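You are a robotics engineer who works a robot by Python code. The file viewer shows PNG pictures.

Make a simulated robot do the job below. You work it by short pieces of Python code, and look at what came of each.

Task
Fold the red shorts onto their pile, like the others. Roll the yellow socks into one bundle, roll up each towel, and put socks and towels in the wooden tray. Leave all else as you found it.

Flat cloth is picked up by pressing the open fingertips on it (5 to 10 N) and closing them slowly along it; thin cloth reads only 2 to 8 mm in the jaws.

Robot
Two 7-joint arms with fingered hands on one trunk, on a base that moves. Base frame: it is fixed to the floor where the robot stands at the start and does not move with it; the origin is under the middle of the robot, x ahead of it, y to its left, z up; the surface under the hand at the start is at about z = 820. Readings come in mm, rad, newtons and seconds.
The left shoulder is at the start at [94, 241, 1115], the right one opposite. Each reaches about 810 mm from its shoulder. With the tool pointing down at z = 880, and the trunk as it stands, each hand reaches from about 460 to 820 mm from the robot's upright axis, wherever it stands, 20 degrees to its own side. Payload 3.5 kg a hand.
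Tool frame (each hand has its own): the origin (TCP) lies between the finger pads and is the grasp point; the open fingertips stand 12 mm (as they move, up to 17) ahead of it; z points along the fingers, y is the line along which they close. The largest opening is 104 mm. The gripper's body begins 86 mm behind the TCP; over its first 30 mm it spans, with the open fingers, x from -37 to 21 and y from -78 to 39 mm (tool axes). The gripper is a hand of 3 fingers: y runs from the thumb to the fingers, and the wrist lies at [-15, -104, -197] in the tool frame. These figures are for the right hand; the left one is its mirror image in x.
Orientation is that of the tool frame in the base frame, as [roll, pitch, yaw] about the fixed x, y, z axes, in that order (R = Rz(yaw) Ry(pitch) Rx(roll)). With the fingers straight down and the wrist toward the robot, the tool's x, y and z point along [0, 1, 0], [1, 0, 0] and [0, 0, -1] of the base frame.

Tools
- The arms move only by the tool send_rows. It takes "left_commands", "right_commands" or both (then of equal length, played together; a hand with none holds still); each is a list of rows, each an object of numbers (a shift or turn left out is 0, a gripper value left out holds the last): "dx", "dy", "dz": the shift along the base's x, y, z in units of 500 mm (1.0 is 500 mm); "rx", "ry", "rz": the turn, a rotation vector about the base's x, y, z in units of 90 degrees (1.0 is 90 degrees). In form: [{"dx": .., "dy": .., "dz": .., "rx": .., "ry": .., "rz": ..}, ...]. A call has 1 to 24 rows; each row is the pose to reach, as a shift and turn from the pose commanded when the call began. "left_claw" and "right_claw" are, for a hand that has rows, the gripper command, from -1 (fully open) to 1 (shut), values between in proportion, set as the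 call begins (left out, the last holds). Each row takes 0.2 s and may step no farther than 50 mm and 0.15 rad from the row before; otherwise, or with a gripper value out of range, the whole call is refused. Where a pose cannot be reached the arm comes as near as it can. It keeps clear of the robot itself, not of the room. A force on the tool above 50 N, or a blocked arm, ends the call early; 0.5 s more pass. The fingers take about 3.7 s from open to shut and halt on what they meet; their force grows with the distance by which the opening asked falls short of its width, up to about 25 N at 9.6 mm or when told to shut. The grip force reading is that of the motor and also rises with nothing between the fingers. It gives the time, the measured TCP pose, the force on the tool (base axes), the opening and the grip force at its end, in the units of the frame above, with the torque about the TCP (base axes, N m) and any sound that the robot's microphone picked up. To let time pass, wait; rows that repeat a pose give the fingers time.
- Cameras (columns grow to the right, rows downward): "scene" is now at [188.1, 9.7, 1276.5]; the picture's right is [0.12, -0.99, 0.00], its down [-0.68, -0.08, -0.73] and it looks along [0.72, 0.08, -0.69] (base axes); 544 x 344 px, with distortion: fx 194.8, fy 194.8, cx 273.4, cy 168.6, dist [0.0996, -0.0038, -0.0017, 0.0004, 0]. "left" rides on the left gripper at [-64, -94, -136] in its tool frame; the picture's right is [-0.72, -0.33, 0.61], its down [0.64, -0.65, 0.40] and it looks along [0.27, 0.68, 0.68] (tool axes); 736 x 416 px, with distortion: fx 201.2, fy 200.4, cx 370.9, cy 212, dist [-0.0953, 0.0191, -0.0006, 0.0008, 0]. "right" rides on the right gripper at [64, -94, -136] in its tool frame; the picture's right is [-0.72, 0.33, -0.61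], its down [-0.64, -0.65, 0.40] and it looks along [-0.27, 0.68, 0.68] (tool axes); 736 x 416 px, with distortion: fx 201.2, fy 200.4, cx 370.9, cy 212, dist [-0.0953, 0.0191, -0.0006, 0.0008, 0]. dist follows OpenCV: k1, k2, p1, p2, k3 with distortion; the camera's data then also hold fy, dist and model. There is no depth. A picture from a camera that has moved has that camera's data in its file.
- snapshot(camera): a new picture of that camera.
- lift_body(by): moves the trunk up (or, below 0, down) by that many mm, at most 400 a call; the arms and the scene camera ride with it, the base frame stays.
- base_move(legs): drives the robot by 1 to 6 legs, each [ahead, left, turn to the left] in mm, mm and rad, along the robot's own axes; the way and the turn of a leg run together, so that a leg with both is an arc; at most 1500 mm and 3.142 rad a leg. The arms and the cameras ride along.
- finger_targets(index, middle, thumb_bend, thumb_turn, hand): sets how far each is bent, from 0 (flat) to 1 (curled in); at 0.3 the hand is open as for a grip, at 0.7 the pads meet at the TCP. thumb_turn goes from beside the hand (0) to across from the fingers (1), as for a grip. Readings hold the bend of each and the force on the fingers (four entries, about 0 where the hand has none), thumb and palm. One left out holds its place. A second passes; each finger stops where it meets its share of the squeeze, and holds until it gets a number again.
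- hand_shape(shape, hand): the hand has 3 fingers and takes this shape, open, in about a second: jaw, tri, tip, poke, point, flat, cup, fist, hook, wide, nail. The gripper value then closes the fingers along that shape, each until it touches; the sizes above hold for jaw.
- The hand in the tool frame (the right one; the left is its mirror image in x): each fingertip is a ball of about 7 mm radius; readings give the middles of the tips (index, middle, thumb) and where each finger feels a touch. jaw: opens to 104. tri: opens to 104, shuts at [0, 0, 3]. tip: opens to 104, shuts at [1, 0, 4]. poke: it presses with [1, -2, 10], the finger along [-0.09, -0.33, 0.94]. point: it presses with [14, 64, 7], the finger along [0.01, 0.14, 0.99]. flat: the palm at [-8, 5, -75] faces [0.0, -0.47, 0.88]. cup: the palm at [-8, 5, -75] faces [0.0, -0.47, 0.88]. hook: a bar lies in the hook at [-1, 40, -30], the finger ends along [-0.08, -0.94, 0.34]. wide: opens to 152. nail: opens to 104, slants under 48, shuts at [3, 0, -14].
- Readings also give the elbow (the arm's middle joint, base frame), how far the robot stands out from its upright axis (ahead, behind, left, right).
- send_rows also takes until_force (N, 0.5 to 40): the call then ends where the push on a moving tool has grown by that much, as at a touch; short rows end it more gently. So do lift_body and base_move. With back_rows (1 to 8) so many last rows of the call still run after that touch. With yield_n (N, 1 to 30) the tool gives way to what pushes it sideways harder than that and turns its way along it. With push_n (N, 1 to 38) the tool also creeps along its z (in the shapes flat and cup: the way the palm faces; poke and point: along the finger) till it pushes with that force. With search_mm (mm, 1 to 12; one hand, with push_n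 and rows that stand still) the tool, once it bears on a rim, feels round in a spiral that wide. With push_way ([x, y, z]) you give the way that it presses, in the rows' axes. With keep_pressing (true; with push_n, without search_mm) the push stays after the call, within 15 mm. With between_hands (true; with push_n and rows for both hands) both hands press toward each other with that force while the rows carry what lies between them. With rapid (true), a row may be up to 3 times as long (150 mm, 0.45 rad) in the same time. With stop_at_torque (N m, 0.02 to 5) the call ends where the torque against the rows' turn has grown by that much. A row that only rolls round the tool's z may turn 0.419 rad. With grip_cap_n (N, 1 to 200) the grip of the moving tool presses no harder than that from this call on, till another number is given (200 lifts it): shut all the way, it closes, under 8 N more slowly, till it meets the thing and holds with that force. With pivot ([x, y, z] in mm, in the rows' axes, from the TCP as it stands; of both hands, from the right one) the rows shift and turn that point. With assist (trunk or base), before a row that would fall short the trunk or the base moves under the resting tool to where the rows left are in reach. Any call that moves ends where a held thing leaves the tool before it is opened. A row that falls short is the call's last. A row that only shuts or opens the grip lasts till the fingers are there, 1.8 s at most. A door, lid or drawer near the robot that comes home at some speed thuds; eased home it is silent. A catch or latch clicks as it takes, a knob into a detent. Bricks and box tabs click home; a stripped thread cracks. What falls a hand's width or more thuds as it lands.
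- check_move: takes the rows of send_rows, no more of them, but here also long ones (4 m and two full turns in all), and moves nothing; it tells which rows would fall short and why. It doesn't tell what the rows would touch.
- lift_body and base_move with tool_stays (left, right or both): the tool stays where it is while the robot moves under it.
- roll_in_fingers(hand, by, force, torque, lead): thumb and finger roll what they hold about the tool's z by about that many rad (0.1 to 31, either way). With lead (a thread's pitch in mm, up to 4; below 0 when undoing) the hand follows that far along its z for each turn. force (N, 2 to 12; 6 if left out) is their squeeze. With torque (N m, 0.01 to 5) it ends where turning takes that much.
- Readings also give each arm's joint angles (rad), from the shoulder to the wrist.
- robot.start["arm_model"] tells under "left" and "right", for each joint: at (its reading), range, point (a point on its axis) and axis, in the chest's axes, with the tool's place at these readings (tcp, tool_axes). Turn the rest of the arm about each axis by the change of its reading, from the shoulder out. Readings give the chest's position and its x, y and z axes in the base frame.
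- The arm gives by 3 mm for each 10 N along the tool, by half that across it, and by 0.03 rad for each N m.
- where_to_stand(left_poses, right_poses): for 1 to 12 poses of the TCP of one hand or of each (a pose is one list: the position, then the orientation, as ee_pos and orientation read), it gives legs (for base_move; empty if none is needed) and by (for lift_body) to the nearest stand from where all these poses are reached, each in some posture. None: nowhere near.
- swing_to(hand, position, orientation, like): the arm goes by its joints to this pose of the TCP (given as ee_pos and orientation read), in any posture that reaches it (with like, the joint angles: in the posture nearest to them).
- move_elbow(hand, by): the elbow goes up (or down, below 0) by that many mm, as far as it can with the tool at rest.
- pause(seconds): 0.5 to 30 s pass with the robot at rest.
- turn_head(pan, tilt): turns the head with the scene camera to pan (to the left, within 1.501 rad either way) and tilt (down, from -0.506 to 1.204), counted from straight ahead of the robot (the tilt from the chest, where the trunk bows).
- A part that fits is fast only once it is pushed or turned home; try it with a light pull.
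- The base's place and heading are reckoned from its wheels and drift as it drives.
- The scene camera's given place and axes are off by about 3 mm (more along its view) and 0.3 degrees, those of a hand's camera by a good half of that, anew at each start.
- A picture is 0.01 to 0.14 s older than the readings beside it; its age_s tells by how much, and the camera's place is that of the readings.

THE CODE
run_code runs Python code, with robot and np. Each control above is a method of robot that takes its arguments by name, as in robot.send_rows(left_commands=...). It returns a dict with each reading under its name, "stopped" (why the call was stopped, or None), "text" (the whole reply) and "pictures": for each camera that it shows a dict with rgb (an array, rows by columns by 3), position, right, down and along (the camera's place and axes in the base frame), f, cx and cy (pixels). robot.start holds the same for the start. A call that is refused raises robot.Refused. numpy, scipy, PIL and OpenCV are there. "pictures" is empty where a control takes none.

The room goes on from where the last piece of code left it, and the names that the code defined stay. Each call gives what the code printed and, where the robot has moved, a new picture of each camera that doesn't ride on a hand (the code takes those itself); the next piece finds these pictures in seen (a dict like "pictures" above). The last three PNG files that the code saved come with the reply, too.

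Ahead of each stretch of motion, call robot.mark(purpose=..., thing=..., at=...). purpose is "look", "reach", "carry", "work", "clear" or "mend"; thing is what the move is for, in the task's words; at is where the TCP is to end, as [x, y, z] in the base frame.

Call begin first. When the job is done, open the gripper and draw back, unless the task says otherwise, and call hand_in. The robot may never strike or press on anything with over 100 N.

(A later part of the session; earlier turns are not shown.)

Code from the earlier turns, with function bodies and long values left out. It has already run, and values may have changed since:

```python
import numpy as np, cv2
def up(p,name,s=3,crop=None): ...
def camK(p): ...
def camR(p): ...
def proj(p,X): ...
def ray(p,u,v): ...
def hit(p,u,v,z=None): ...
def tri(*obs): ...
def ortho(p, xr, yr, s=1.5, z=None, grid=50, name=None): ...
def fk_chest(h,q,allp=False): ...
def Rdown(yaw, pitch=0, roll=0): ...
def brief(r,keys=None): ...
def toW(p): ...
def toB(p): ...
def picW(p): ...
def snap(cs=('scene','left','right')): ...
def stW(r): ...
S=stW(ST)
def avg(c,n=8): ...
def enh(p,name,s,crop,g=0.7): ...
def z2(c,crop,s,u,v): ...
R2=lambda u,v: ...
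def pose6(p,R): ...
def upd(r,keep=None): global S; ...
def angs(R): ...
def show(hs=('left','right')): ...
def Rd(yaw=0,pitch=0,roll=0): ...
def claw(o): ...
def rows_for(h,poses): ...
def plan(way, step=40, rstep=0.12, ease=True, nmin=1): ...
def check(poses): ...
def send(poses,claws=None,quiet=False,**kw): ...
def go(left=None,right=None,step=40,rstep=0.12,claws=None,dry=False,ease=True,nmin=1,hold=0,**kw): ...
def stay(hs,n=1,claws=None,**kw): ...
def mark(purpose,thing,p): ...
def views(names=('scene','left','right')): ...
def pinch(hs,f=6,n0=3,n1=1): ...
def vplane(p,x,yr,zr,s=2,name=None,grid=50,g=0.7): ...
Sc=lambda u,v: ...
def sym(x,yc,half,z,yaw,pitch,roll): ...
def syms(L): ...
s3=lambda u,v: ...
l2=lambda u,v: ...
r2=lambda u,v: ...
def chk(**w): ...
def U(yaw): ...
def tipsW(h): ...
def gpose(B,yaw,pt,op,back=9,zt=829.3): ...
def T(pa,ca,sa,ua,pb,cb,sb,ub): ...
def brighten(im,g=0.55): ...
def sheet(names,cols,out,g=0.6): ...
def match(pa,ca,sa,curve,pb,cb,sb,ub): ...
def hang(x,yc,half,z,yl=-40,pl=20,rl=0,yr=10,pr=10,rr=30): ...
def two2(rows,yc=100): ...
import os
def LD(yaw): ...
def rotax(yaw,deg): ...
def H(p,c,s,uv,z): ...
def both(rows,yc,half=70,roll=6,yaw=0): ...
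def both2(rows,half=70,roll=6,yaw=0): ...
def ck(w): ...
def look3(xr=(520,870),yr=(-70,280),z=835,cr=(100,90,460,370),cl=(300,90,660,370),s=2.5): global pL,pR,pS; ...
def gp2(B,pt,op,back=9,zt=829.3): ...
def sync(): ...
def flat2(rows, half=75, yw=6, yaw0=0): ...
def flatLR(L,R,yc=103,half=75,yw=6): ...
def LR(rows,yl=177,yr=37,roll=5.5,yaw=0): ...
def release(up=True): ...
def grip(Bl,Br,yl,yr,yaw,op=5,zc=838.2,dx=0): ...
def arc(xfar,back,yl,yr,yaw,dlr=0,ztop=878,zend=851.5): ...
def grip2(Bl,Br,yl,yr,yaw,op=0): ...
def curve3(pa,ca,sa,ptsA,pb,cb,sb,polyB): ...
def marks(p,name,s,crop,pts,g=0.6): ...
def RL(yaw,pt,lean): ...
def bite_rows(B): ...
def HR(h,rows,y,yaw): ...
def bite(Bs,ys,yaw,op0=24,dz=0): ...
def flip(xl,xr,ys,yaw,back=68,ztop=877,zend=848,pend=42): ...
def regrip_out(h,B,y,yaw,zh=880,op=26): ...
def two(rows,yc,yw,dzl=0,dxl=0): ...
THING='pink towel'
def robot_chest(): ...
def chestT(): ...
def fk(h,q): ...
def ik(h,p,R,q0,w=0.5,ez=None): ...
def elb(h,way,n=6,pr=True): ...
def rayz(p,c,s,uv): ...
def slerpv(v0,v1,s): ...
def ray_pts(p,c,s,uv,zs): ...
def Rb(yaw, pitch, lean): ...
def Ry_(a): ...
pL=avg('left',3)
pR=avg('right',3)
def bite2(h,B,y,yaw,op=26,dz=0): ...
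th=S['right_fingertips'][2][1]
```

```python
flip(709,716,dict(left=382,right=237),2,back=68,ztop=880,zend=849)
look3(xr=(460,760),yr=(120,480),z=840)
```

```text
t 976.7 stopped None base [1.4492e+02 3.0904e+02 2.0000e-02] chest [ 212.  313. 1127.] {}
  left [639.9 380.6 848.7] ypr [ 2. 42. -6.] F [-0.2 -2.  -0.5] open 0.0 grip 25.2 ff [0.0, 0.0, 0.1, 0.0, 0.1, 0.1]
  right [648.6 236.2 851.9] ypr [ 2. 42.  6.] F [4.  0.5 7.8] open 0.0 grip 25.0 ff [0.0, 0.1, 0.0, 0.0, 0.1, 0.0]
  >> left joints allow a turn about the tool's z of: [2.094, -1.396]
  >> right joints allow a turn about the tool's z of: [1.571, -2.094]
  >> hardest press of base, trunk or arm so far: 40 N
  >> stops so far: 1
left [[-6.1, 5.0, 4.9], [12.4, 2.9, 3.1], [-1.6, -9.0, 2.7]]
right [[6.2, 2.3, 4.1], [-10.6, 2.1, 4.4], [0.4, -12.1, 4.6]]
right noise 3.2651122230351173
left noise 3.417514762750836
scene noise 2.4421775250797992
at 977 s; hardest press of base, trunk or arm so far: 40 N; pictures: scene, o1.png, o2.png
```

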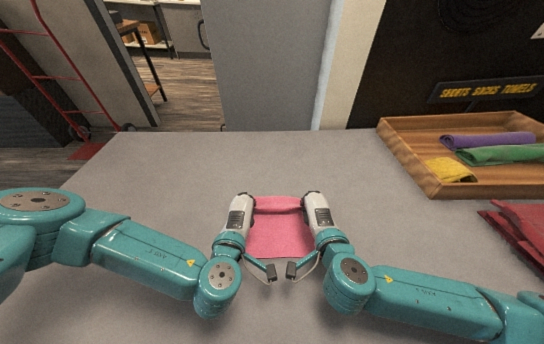

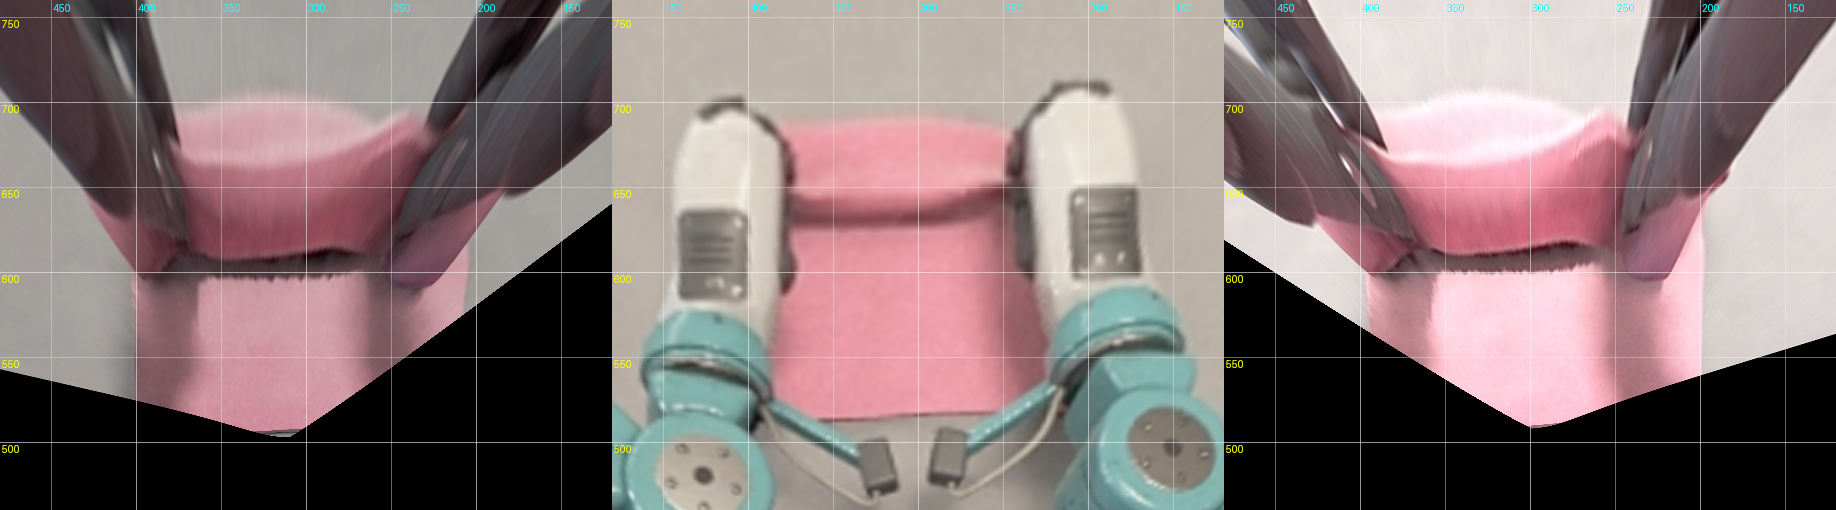

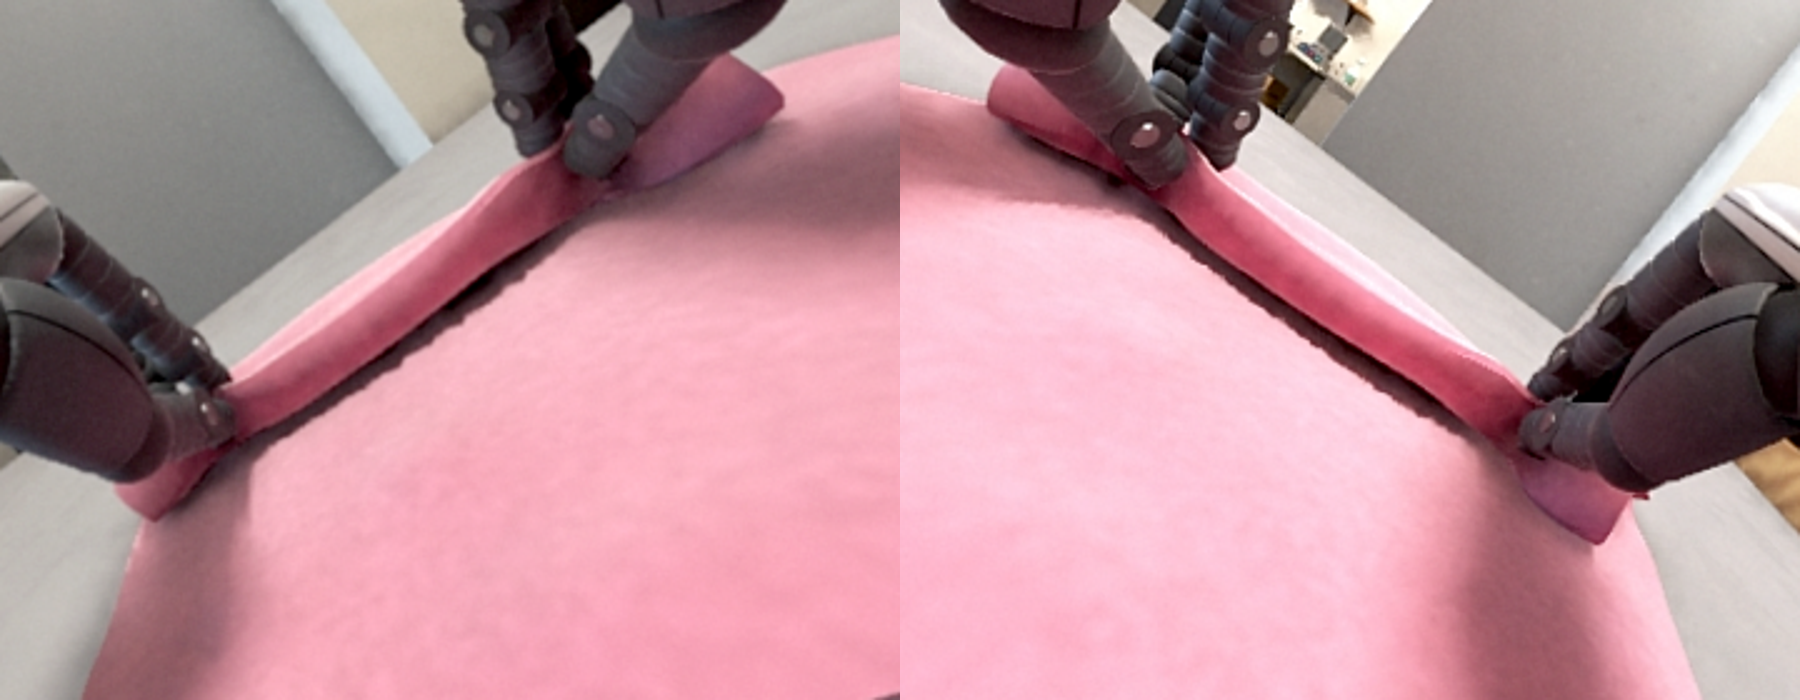

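```python
enh(pL,'a.png',6,(470,90,660,210),0.5); enh(pR,'b.png',6,(290,220,450,340),0.5); enh(pL,'c.png',6,(310,210,470,330),0.5); enh(pR,'d.png',6,(110,95,280,210),0.5)
sheet(['a.png','b.png'],2,'o1.png',g=1); sheet(['d.png','c.png'],2,'o2.png',g=1)
for n in 'abcd': os.remove(n+'.png')
print(T(pL,(300,90),2.5,(783,102),pR,(100,90),2.5,(1603-900,543)), T(pL,(300,90),2.5,(155,520),pR,(100,90),2.5,(990-900,103)))
```

```text
(array([608.7, 211.8, 834.8]), [0.9, 0.9]) (array([607.1, 402.5, 836.4]), [1.0, 1.0])
at 977 s; hardest press of base, trunk or arm so far: 40 N; pictures: none, as the robot has not moved
```

View /workdir/runs/start0/o1.png

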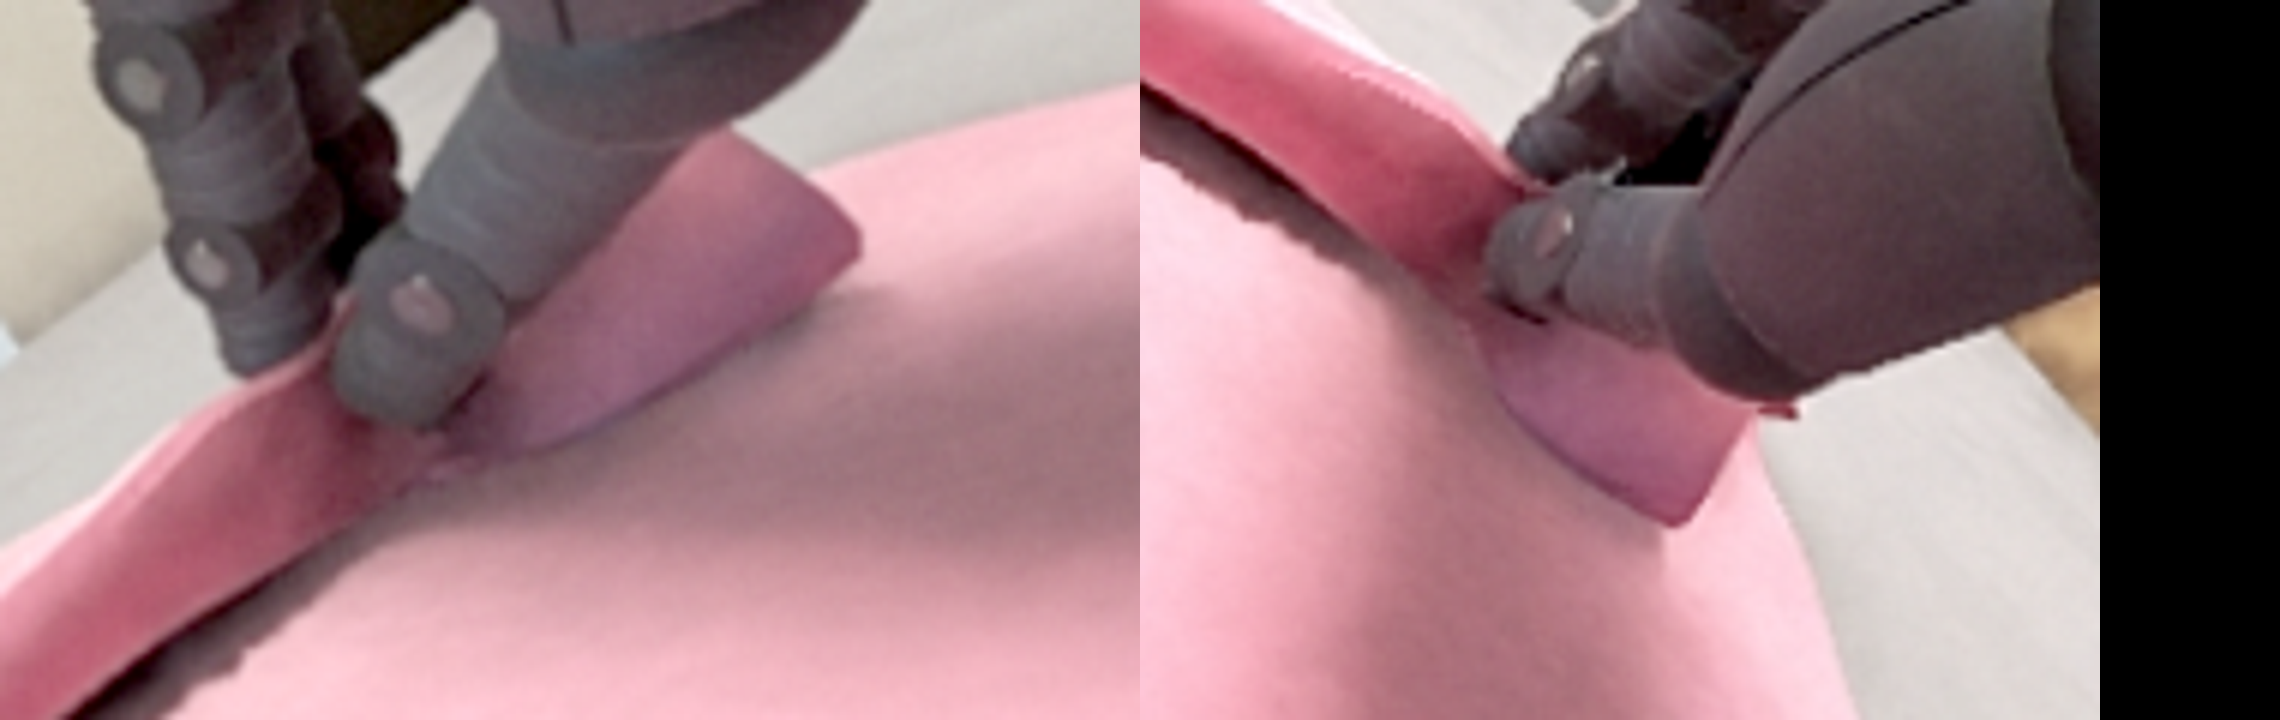

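View /workdir/runs/start0/o2.png

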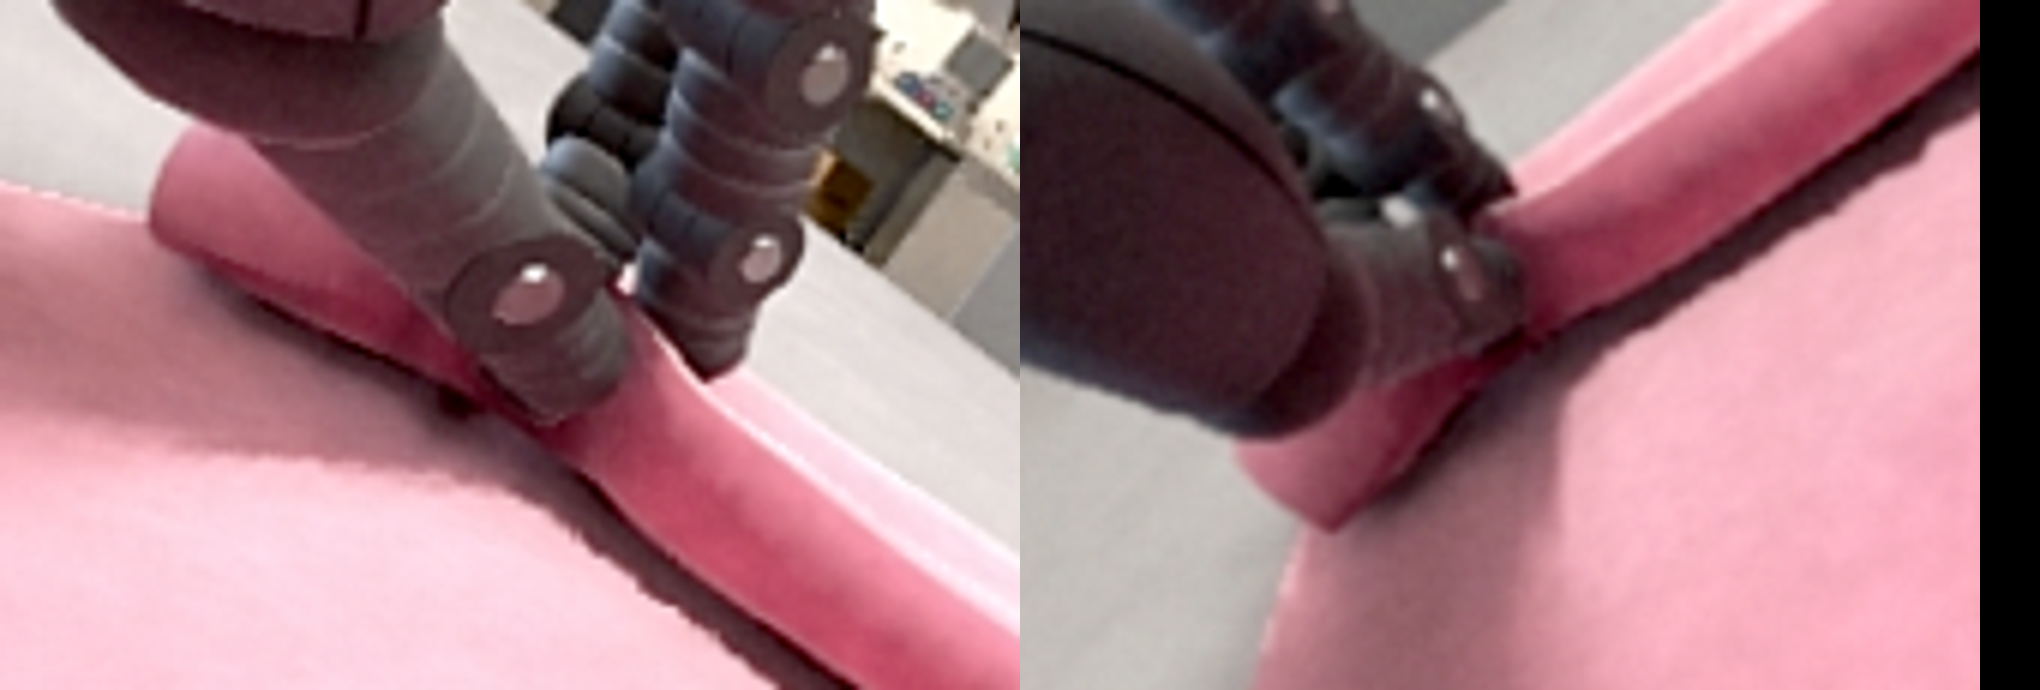

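```python
sync()
ys=dict(left=381,right=237); dxs=dict(left=0,right=7)
w={h:HR(h,[(648+dxs[h],866,43),(660+dxs[h],884,48),(666+dxs[h],894,54)],ys[h],2) for h in ys}
t=ck(w); print(t); elb('right',w['right']); elb('left',w['left'])
if 'short' not in t:
    mark('mend',THING,w['left'][-1][0])
    go(**w,step=14)
    for h in ys: print(S[h+'_fingertips'])
    look3(xr=(460,760),yr=(120,480),z=840)
```

```text
every row is in reach
   right (0.0, [402.0, -80.0, 920.0], [447.0, 196.0, 937.0], [0.85, 0.63, -1.35, 2.24, -0.6, -1.4, 1.47])
   right (0.0, [405.0, -80.0, 922.0], [454.0, 196.0, 937.0], [0.86, 0.63, -1.35, 2.22, -0.67, -1.37, 1.49])
   right (0.0, [403.0, -79.0, 920.0], [455.0, 196.0, 924.0], [0.86, 0.63, -1.37, 2.18, -0.81, -1.34, 1.54])
   left (0.0, [489.0, 669.0, 1023.0], [438.0, 408.0, 937.0], [1.45, 0.46, -1.99, 2.19, -0.35, -1.76, 1.94])
   left (0.0, [492.0, 667.0, 1029.0], [444.0, 407.0, 937.0], [1.48, 0.45, -2.01, 2.17, -0.41, -1.77, 1.94])
   left (0.0, [493.0, 663.0, 1027.0], [446.0, 407.0, 924.0], [1.47, 0.44, -2.04, 2.14, -0.52, -1.8, 1.95])
t 978.0 stopped None base [1.4492e+02 3.0904e+02 2.0000e-02] chest [ 213.  313. 1127.] {}
  left [666.4 380.7 893.8] ypr [ 2. 54. -6.] F [-0.6 -1.2 -3.3] open 0.0 grip 24.8 ff [0.0, 0.1, 0.0, 0.0, 0.0, 0.0]
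  right [672.8 236.6 889.6] ypr [ 2. 53.  5.] F [ 2.7 -1.   1.5] open 0.0 grip 25.4 ff [0.1, 0.1, 0.0, 0.0, 0.1, 0.1]
  >> left joints allow a turn about the tool's z of: [2.094, -1.745]
  >> right joints allow a turn about the tool's z of: [1.92, -2.269]
  >> hardest press of base, trunk or arm so far: 40 N
  >> stops so far: 1
[[-6.1, 5.0, 4.9], [12.4, 2.9, 3.1], [-0.4, -8.2, 3.5]]
[[6.2, 2.3, 4.1], [-10.6, 2.1, 4.4], [0.4, -12.1, 4.6]]
right noise 5.548084543965998
left noise 7.215035360925307
scene noise 2.430034840971272
at 978 s; hardest press of base, trunk or arm so far: 40 N; pictures: scene, o1.png, o2.png
```

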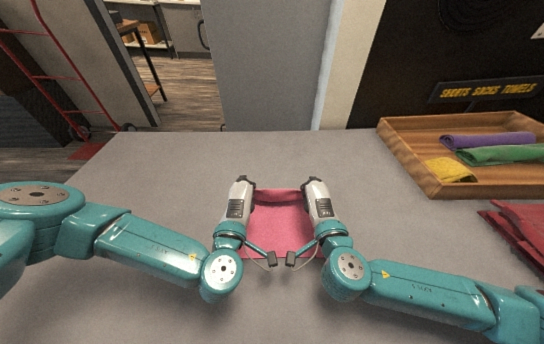

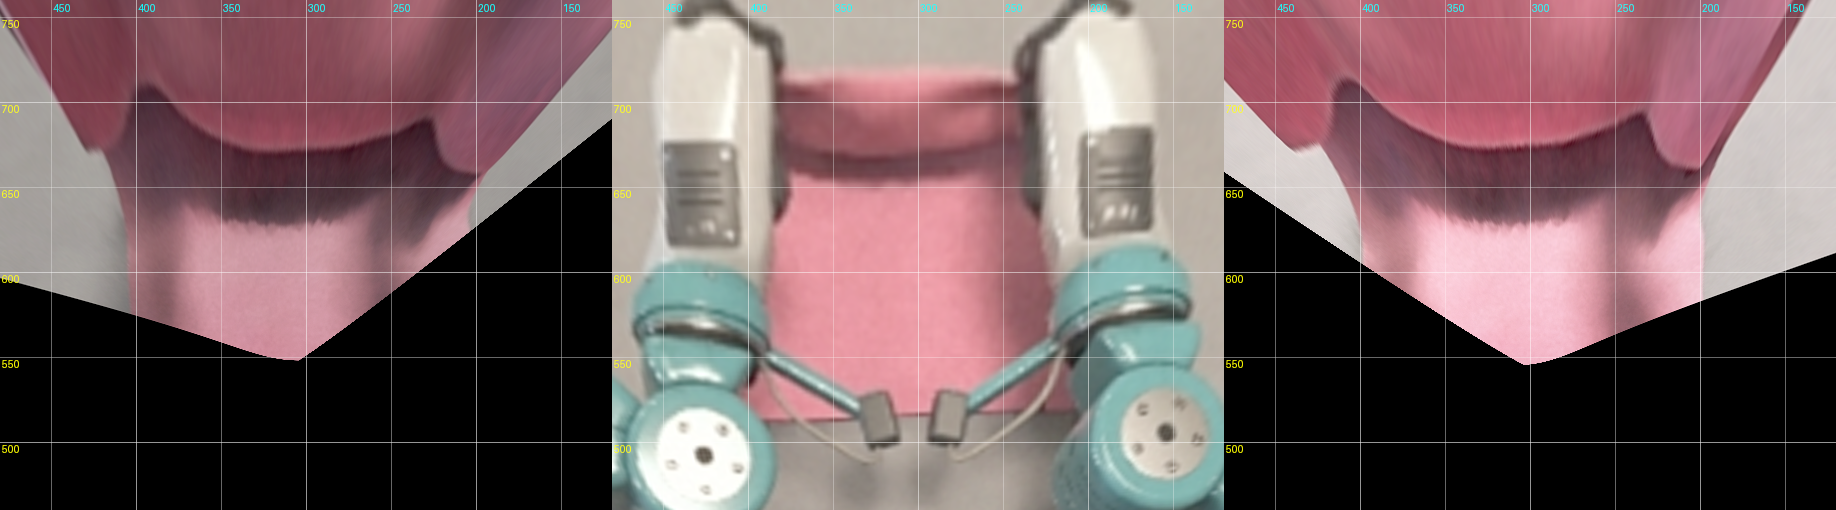

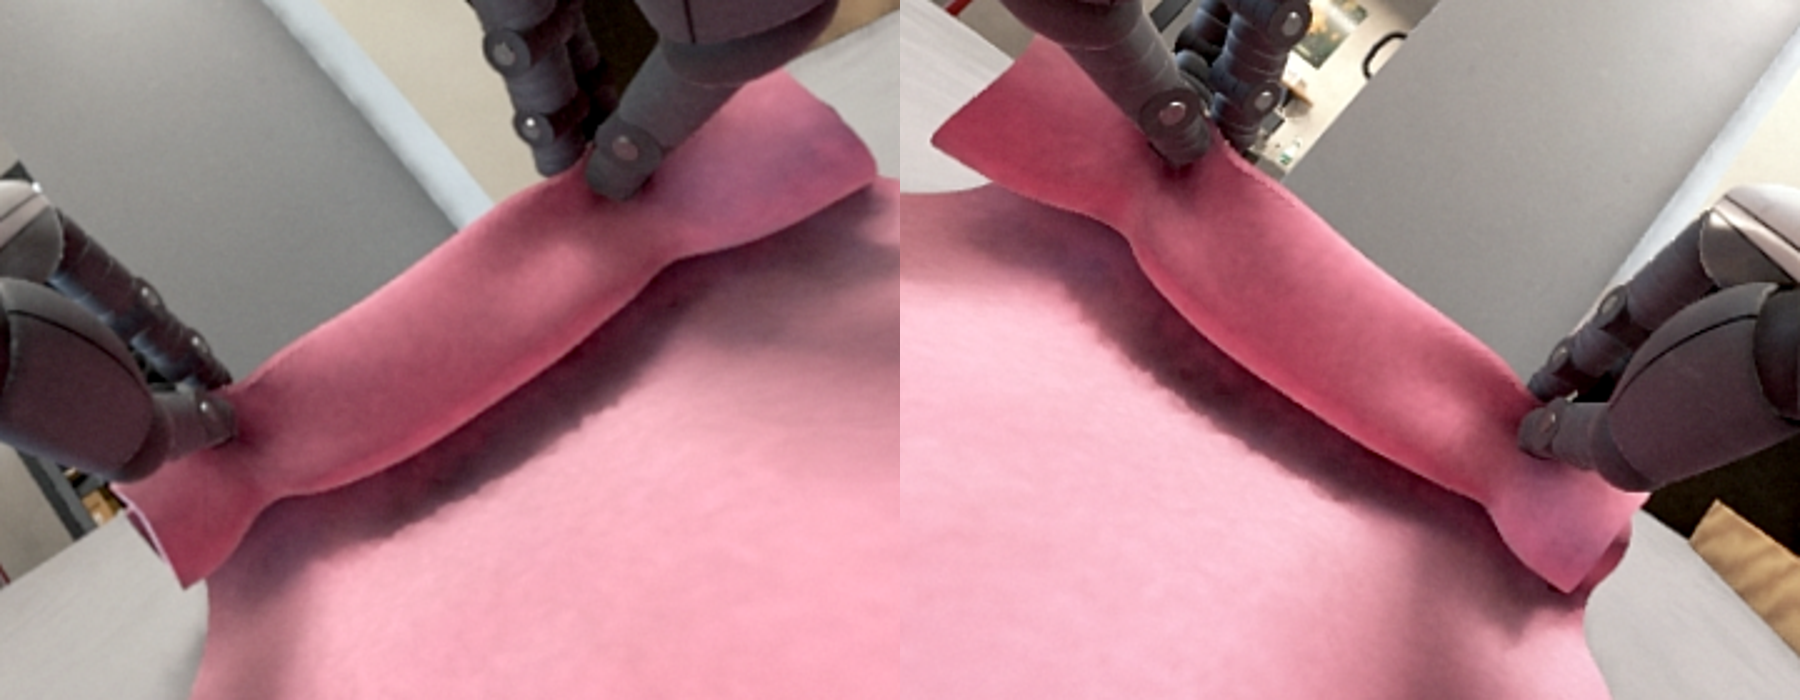

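```python
cL=(300,90); cR=(100,90)
print('right end',T(pL,cL,2.5,(877,177),pR,cR,2.5,(667,591)))
print('left end',T(pL,cL,2.5,(188,588),pR,cR,2.5,(32,140)))
print('notch R',T(pL,cL,2.5,(668,262),pR,cR,2.5,(585,503)),'notch L',T(pL,cL,2.5,(272,502),pR,cR,2.5,(228,238)))
print(toW(np.array(S['right_elbow'])).round(),S['right_joint angles'],S['text'][-600:])
```

```text
right end (array([634. , 214.2, 849.7]), [0.5, 0.5])
left end (array([632.6, 404.1, 853.7]), [0.3, 0.3])
notch R (array([666.7, 239.6, 848.4]), [0.5, 0.5]) notch L (array([678.7, 383.2, 849.3]), [0.3, 0.3])
[401. -79. 919.] [0.846, 0.632, -1.368, 2.175, -0.803, -1.337, 1.539] 12.1, 4.6]]
right_joint angles: [0.846, 0.632, -1.368, 2.175, -0.803, -1.337, 1.539]
right_elbow: [1343.0, -492.0, 919.0]
left joints allow a turn about the tool's z of: [2.094, -1.745]
right joints allow a turn about the tool's z of: [1.92, -2.269]
trunk travel left (down, up): [-221.0, 533.0]
robot x, y, heading: [917.5, -679.6, 1.419]
stands out: [550.0, 240.0, 410.0, 460.0]
chest position: [925.0, -612.2, 1127.3]
chest axes: [[0.1441, 0.9693, -0.1992], [-0.9891, 0.147, 0.0], [0.0293, 0.197, 0.98]]
head pan, tilt: [0.0, 0.749]
hardest press of base, trunk or arm so far: 40 N
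stops so far: 1
at 978 s; hardest press of base, trunk or arm so far: 40 N; pictures: none, as the robot has not moved
```

```python
sync()
wr=[(np.array([x,236,z],float),Rd(yw,p,5.5)) for x,z,p,yw in [(672,882,50,14),(660,870,47,21),(644,860,44,21),(636,853,42,17)]]
wl=[(np.array([x,382,z],float),Rd(yw,p,-5.5)) for x,z,p,yw in [(666,884,51,-10),(655,870,47,-17),(640,860,44,-17),(632,853,42,-13)]]
t=ck(dict(left=wl,right=wr)); print(t); elb('right',wr); elb('left',wl)
```

```text
every row is in reach
   right (0.0, [396.0, -118.0, 949.0], [470.0, 151.0, 927.0], [0.9, 0.79, -1.38, 2.2, -0.69, -1.06, 1.61])
   right (0.0, [389.0, -136.0, 965.0], [473.0, 128.0, 927.0], [0.93, 0.87, -1.4, 2.21, -0.64, -0.89, 1.64])
   right (0.0, [386.0, -138.0, 965.0], [460.0, 129.0, 928.0], [0.92, 0.88, -1.42, 2.25, -0.59, -0.93, 1.6])
   right (0.0, [387.0, -129.0, 954.0], [447.0, 143.0, 928.0], [0.9, 0.84, -1.43, 2.28, -0.57, -1.06, 1.56])
   left (0.0, [479.0, 704.0, 1047.0], [458.0, 453.0, 926.0], [1.54, 0.58, -2.1, 2.18, -0.58, -1.49, 2.02])
   left (0.0, [470.0, 723.0, 1059.0], [461.0, 477.0, 927.0], [1.58, 0.65, -2.15, 2.2, -0.59, -1.31, 2.07])
   left (0.0, [470.0, 723.0, 1057.0], [449.0, 476.0, 928.0], [1.57, 0.65, -2.16, 2.24, -0.55, -1.33, 2.04])
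   left (0.0, [474.0, 712.0, 1047.0], [437.0, 462.0, 928.0], [1.54, 0.61, -2.14, 2.26, -0.48, -1.44, 2.01])
at 978 s; hardest press of base, trunk or arm so far: 40 N; pictures: scene
```

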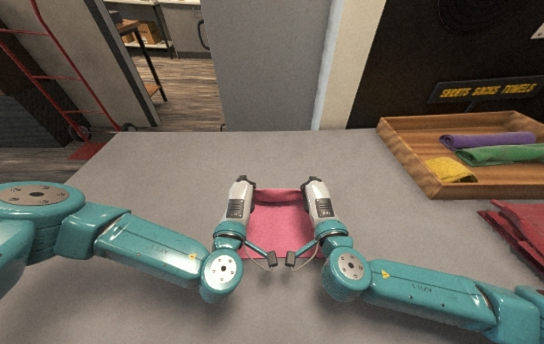

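```python
mark('work',THING,wl[-1][0])
go(left=wl,right=wr,step=10,rstep=0.09)
for h in ys: print(S[h+'_fingertips'])
look3(xr=(460,760),yr=(120,480),z=840)
```

```text
t 980.2 stopped None base [1.4492e+02 3.0904e+02 2.0000e-02] chest [ 213.  313. 1126.] {}
  left [631.9 382.1 852.9] ypr [-13.  42.  -5.] F [ 0.7 -3.4 -2.2] open 0.0 grip 25.4 ff [0.0, 0.1, 0.0, 0.0, 0.0, 0.0]
  right [635.  236.1 854.6] ypr [17. 42.  5.] F [3.5 1.2 5. ] open 0.0 grip 25.1 ff [0.1, 0.0, 0.0, 0.0, 0.0, 0.0]
  >> left joints allow a turn about the tool's z of: [5.585, -1.745]
  >> right joints allow a turn about the tool's z of: [1.92, -5.585]
  >> hardest press of base, trunk or arm so far: 40 N
  >> stops so far: 1
[[-6.1, 5.0, 4.9], [12.4, 2.9, 3.1], [-0.4, -8.2, 3.5]]
[[6.2, 2.3, 4.1], [-11.0, 0.6, 5.0], [0.9, -11.8, 4.0]]
right noise 22.43016326121795
left noise 1.7917635608277591
scene noise 2.4417250911992703
at 980 s; hardest press of base, trunk or arm so far: 40 N; pictures: scene, o1.png, o2.png
```

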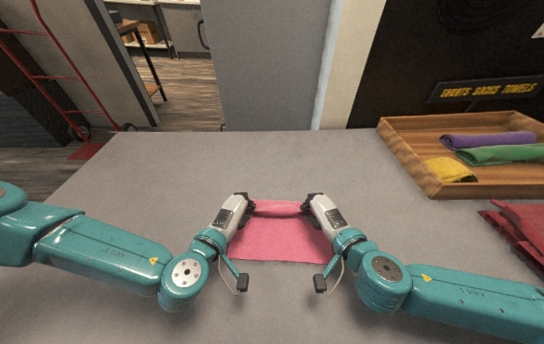

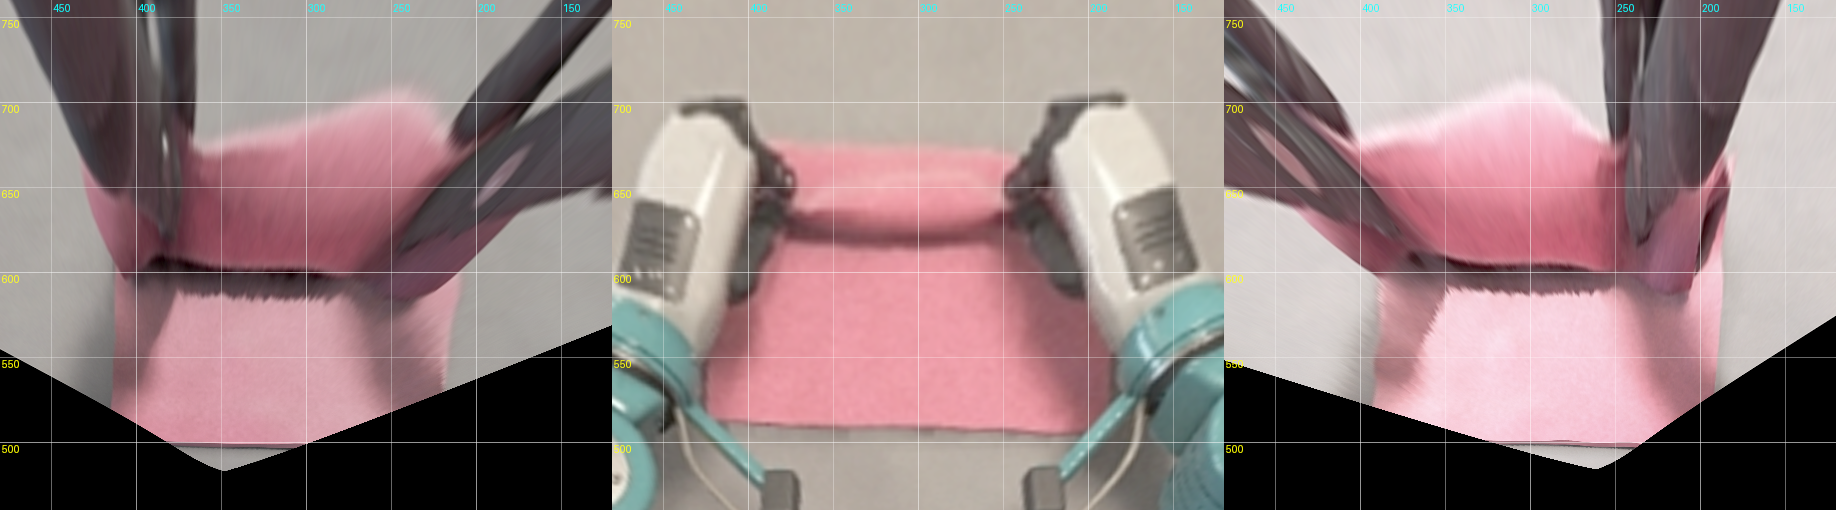

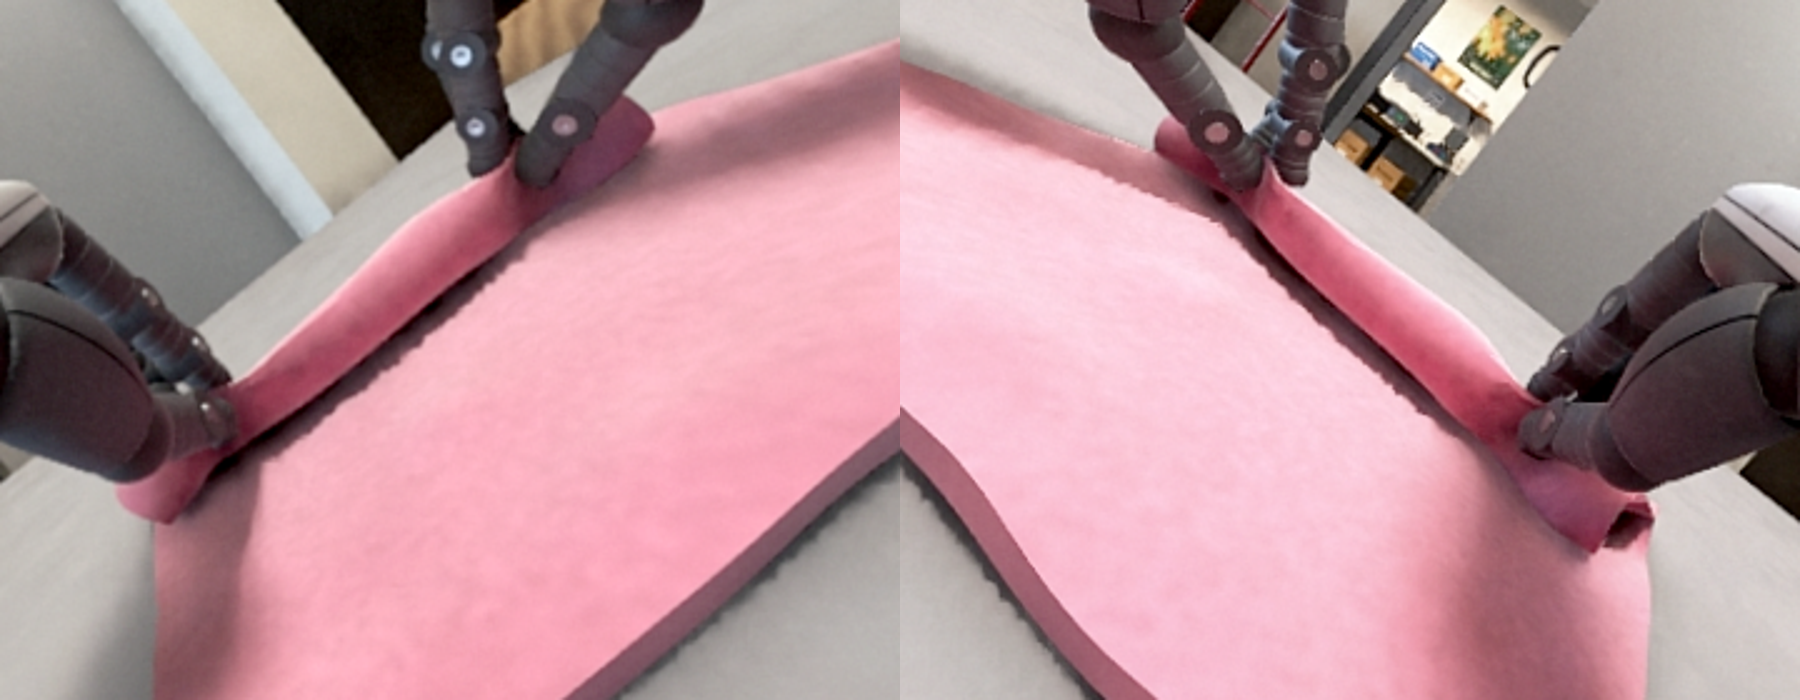

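```python
pR=avg('right',4); pL=avg('left',3)
enh(pL,'a.png',8,(470,100,590,200),0.45); enh(pR,'b.png',8,(310,230,430,330),0.45)
sheet(['a.png','b.png'],2,'z1.png',g=1)
for n in 'ab': os.remove(n+'.png')
print(T(pL,cL,2.5,(654,128),pR,cR,2.5,(693,553)),T(pL,cL,2.5,(168,523),pR,cR,2.5,(256,143)))
```

```text
right noise 5.22784172066611
left noise 6.174915734740803
(array([609.2, 201. , 831.7]), [0.2, 0.2]) (array([615.4, 412. , 833.9]), [1.2, 1.2])
at 980 s; hardest press of base, trunk or arm so far: 40 N; pictures: z1.png
```

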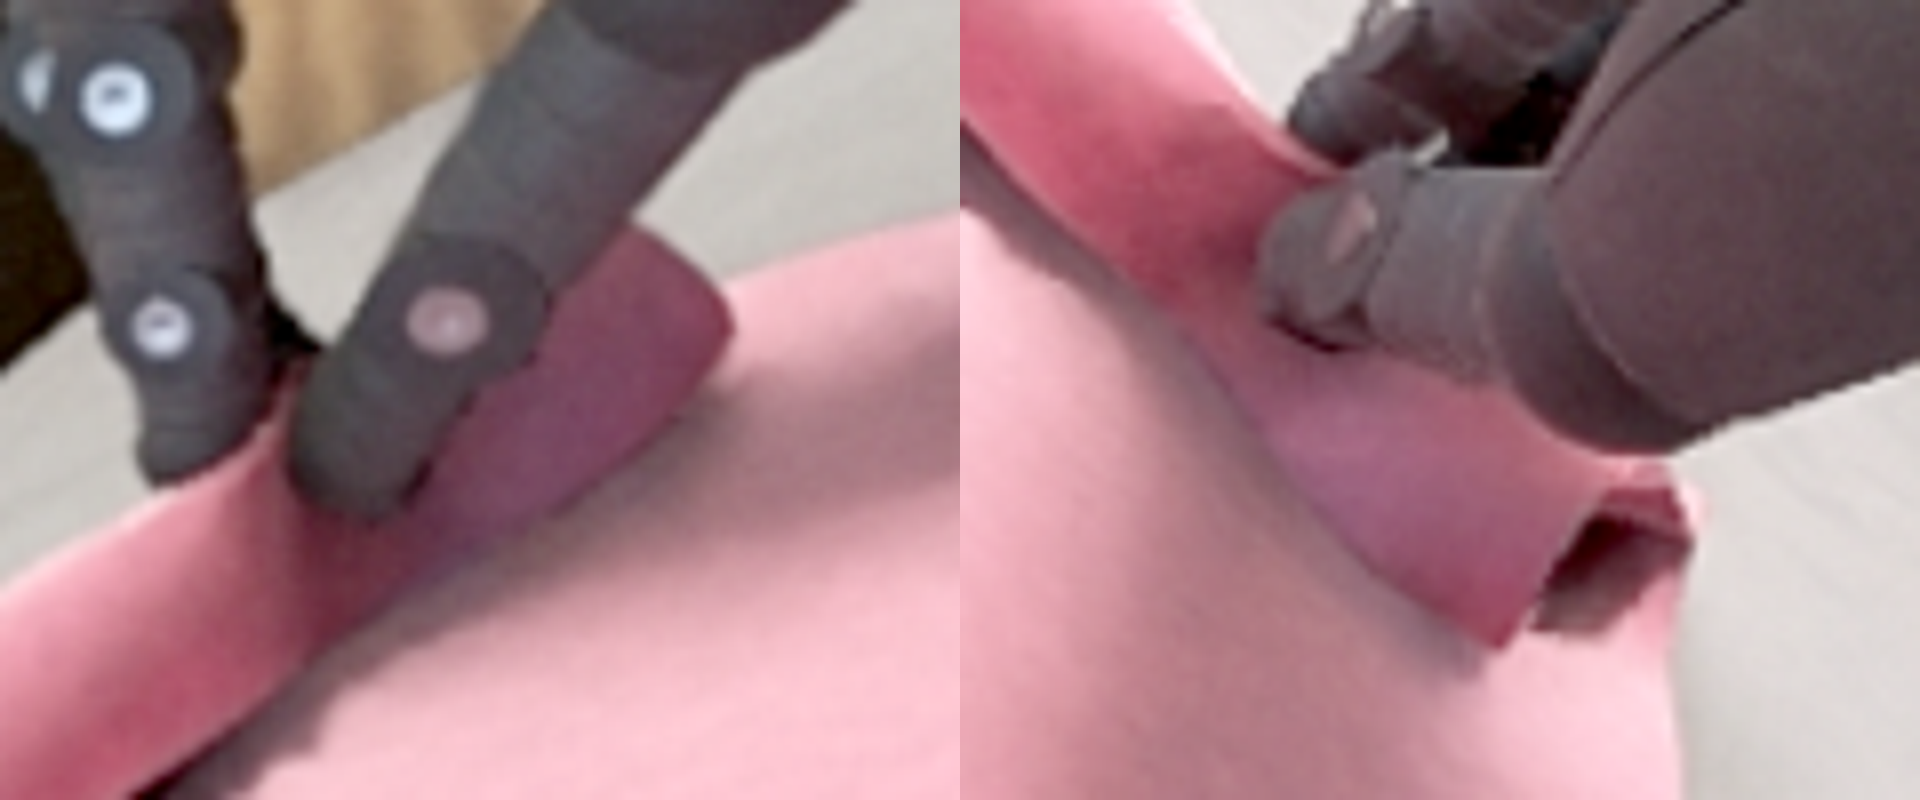

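```python
regrip_out('right',674,236,0,zh=890,op=30)
look3(xr=(460,760),yr=(120,480),z=838)
```

```text
t 984.4 stopped None base [1.4492e+02 3.0904e+02 2.0000e-02] chest [ 213.  313. 1127.] {}
  right [668.7 236.2 888.9] ypr [ 0. -9.  6.] F [-0.   0.1  0.3] open 27.5 grip 0.1 ff [0.0, 0.0, 0.0, 0.1, 0.0, 0.0]
  >> right joints allow a turn about the tool's z of: [2.443, -2.618]
  >> hardest press of base, trunk or arm so far: 40 N
  >> stops so far: 1
right noise 2.4639815008361206
left noise 7.979352834099777
scene noise 2.4375854993160053
at 984 s; hardest press of base, trunk or arm so far: 40 N; pictures: scene, o1.png, o2.png
```

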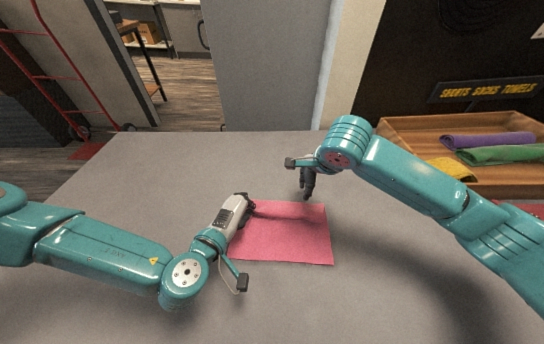

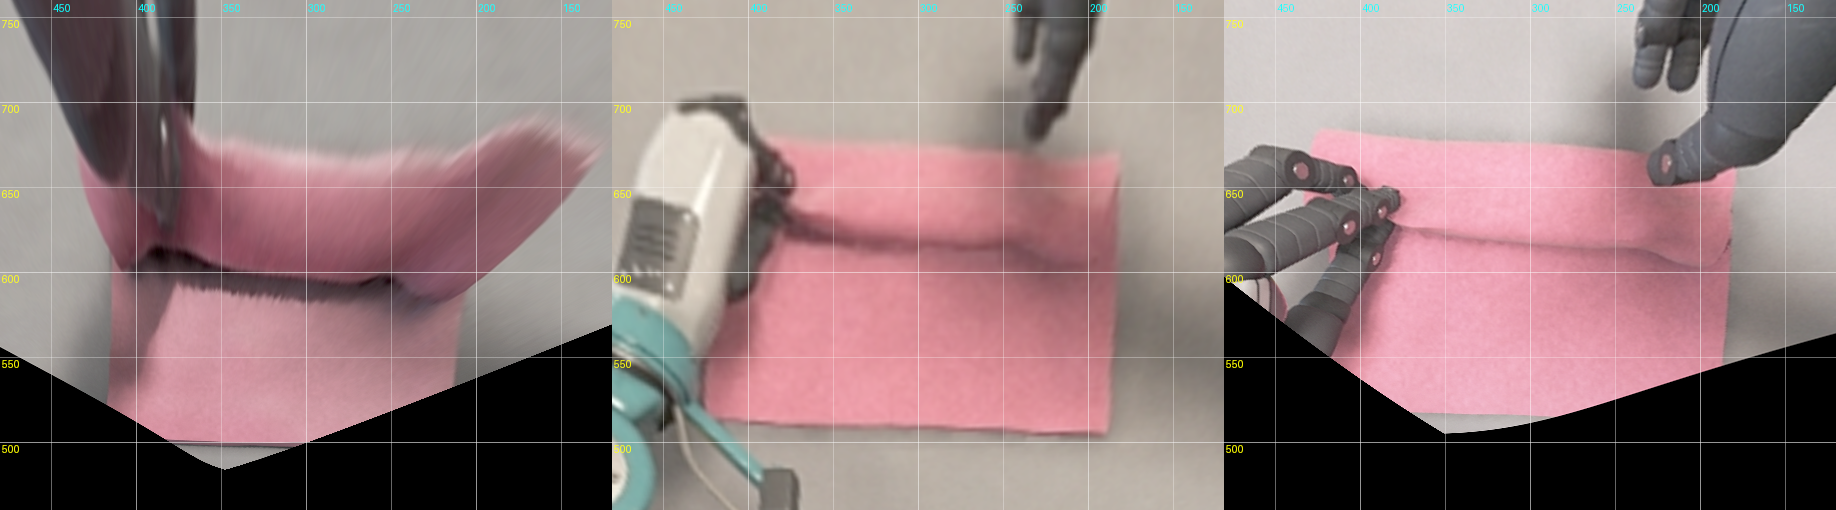

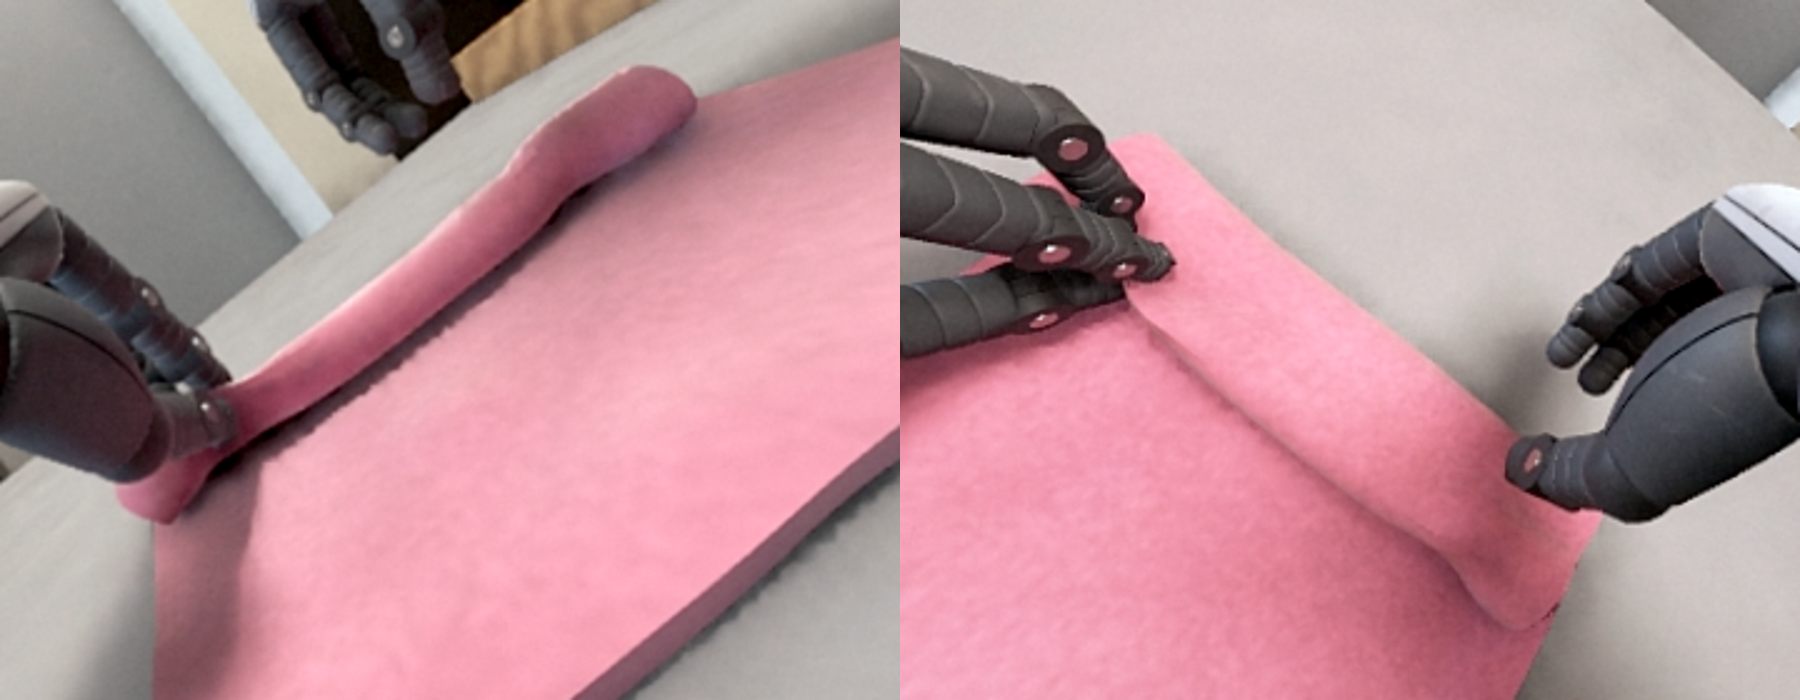

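```python
bite({'right':671},{'right':224},-2,op0=29,dz=0.8)
th=S['right_fingertips'][2][1]
if th<-9:
    regrip_out('left',681,390,-2,zh=886,op=29)
print(S['right_fingertips'])
look3(xr=(460,760),yr=(120,480),z=838)
```

```text
{'right': (array([664. , 224.2, 839.2]), array([-0.7, -0.7,  7.3]))}
t 987.4 stopped None base [1.4492e+02 3.0904e+02 2.0000e-02] chest [ 213.  313. 1127.] {}
  right [659.4 223.5 837.7] ypr [ -2. -17.   5.] F [1.1 0.5 4.4] open 0.2 grip 8.3 ff [0.0, 0.1, 0.0, 0.1, 0.0, 0.0]
  >> right joints allow a turn about the tool's z of: [2.094, -2.443]
  >> hardest press of base, trunk or arm so far: 40 N
  >> stops so far: 1
right [[7.6, 3.9, 4.2], [-11.0, 3.5, 4.1], [-0.3, -19.6, 3.7]]
t 991.8 stopped None base [1.4492e+02 3.0904e+02 2.0000e-02] chest [ 212.  313. 1128.] {}
  left [675.3 389.7 885.5] ypr [-2. -8. -6.] F [-0.1  0.1  1.2] open 27.7 grip 0.1 ff [0.0, 0.1, 0.1, 0.0, 0.0, 0.1]
  >> left joints allow a turn about the tool's z of: [2.443, -2.094]
  >> hardest press of base, trunk or arm so far: 40 N
  >> stops so far: 1
[[5.8, 1.3, 3.4], [-7.3, 1.0, 3.1], [1.5, -13.2, 3.2]]
right noise 4.998384371516165
left noise 5.289322698926979
scene noise 2.447298577861377
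at 992 s; hardest press of base, trunk or arm so far: 40 N; pictures: scene, o1.png, o2.png
```

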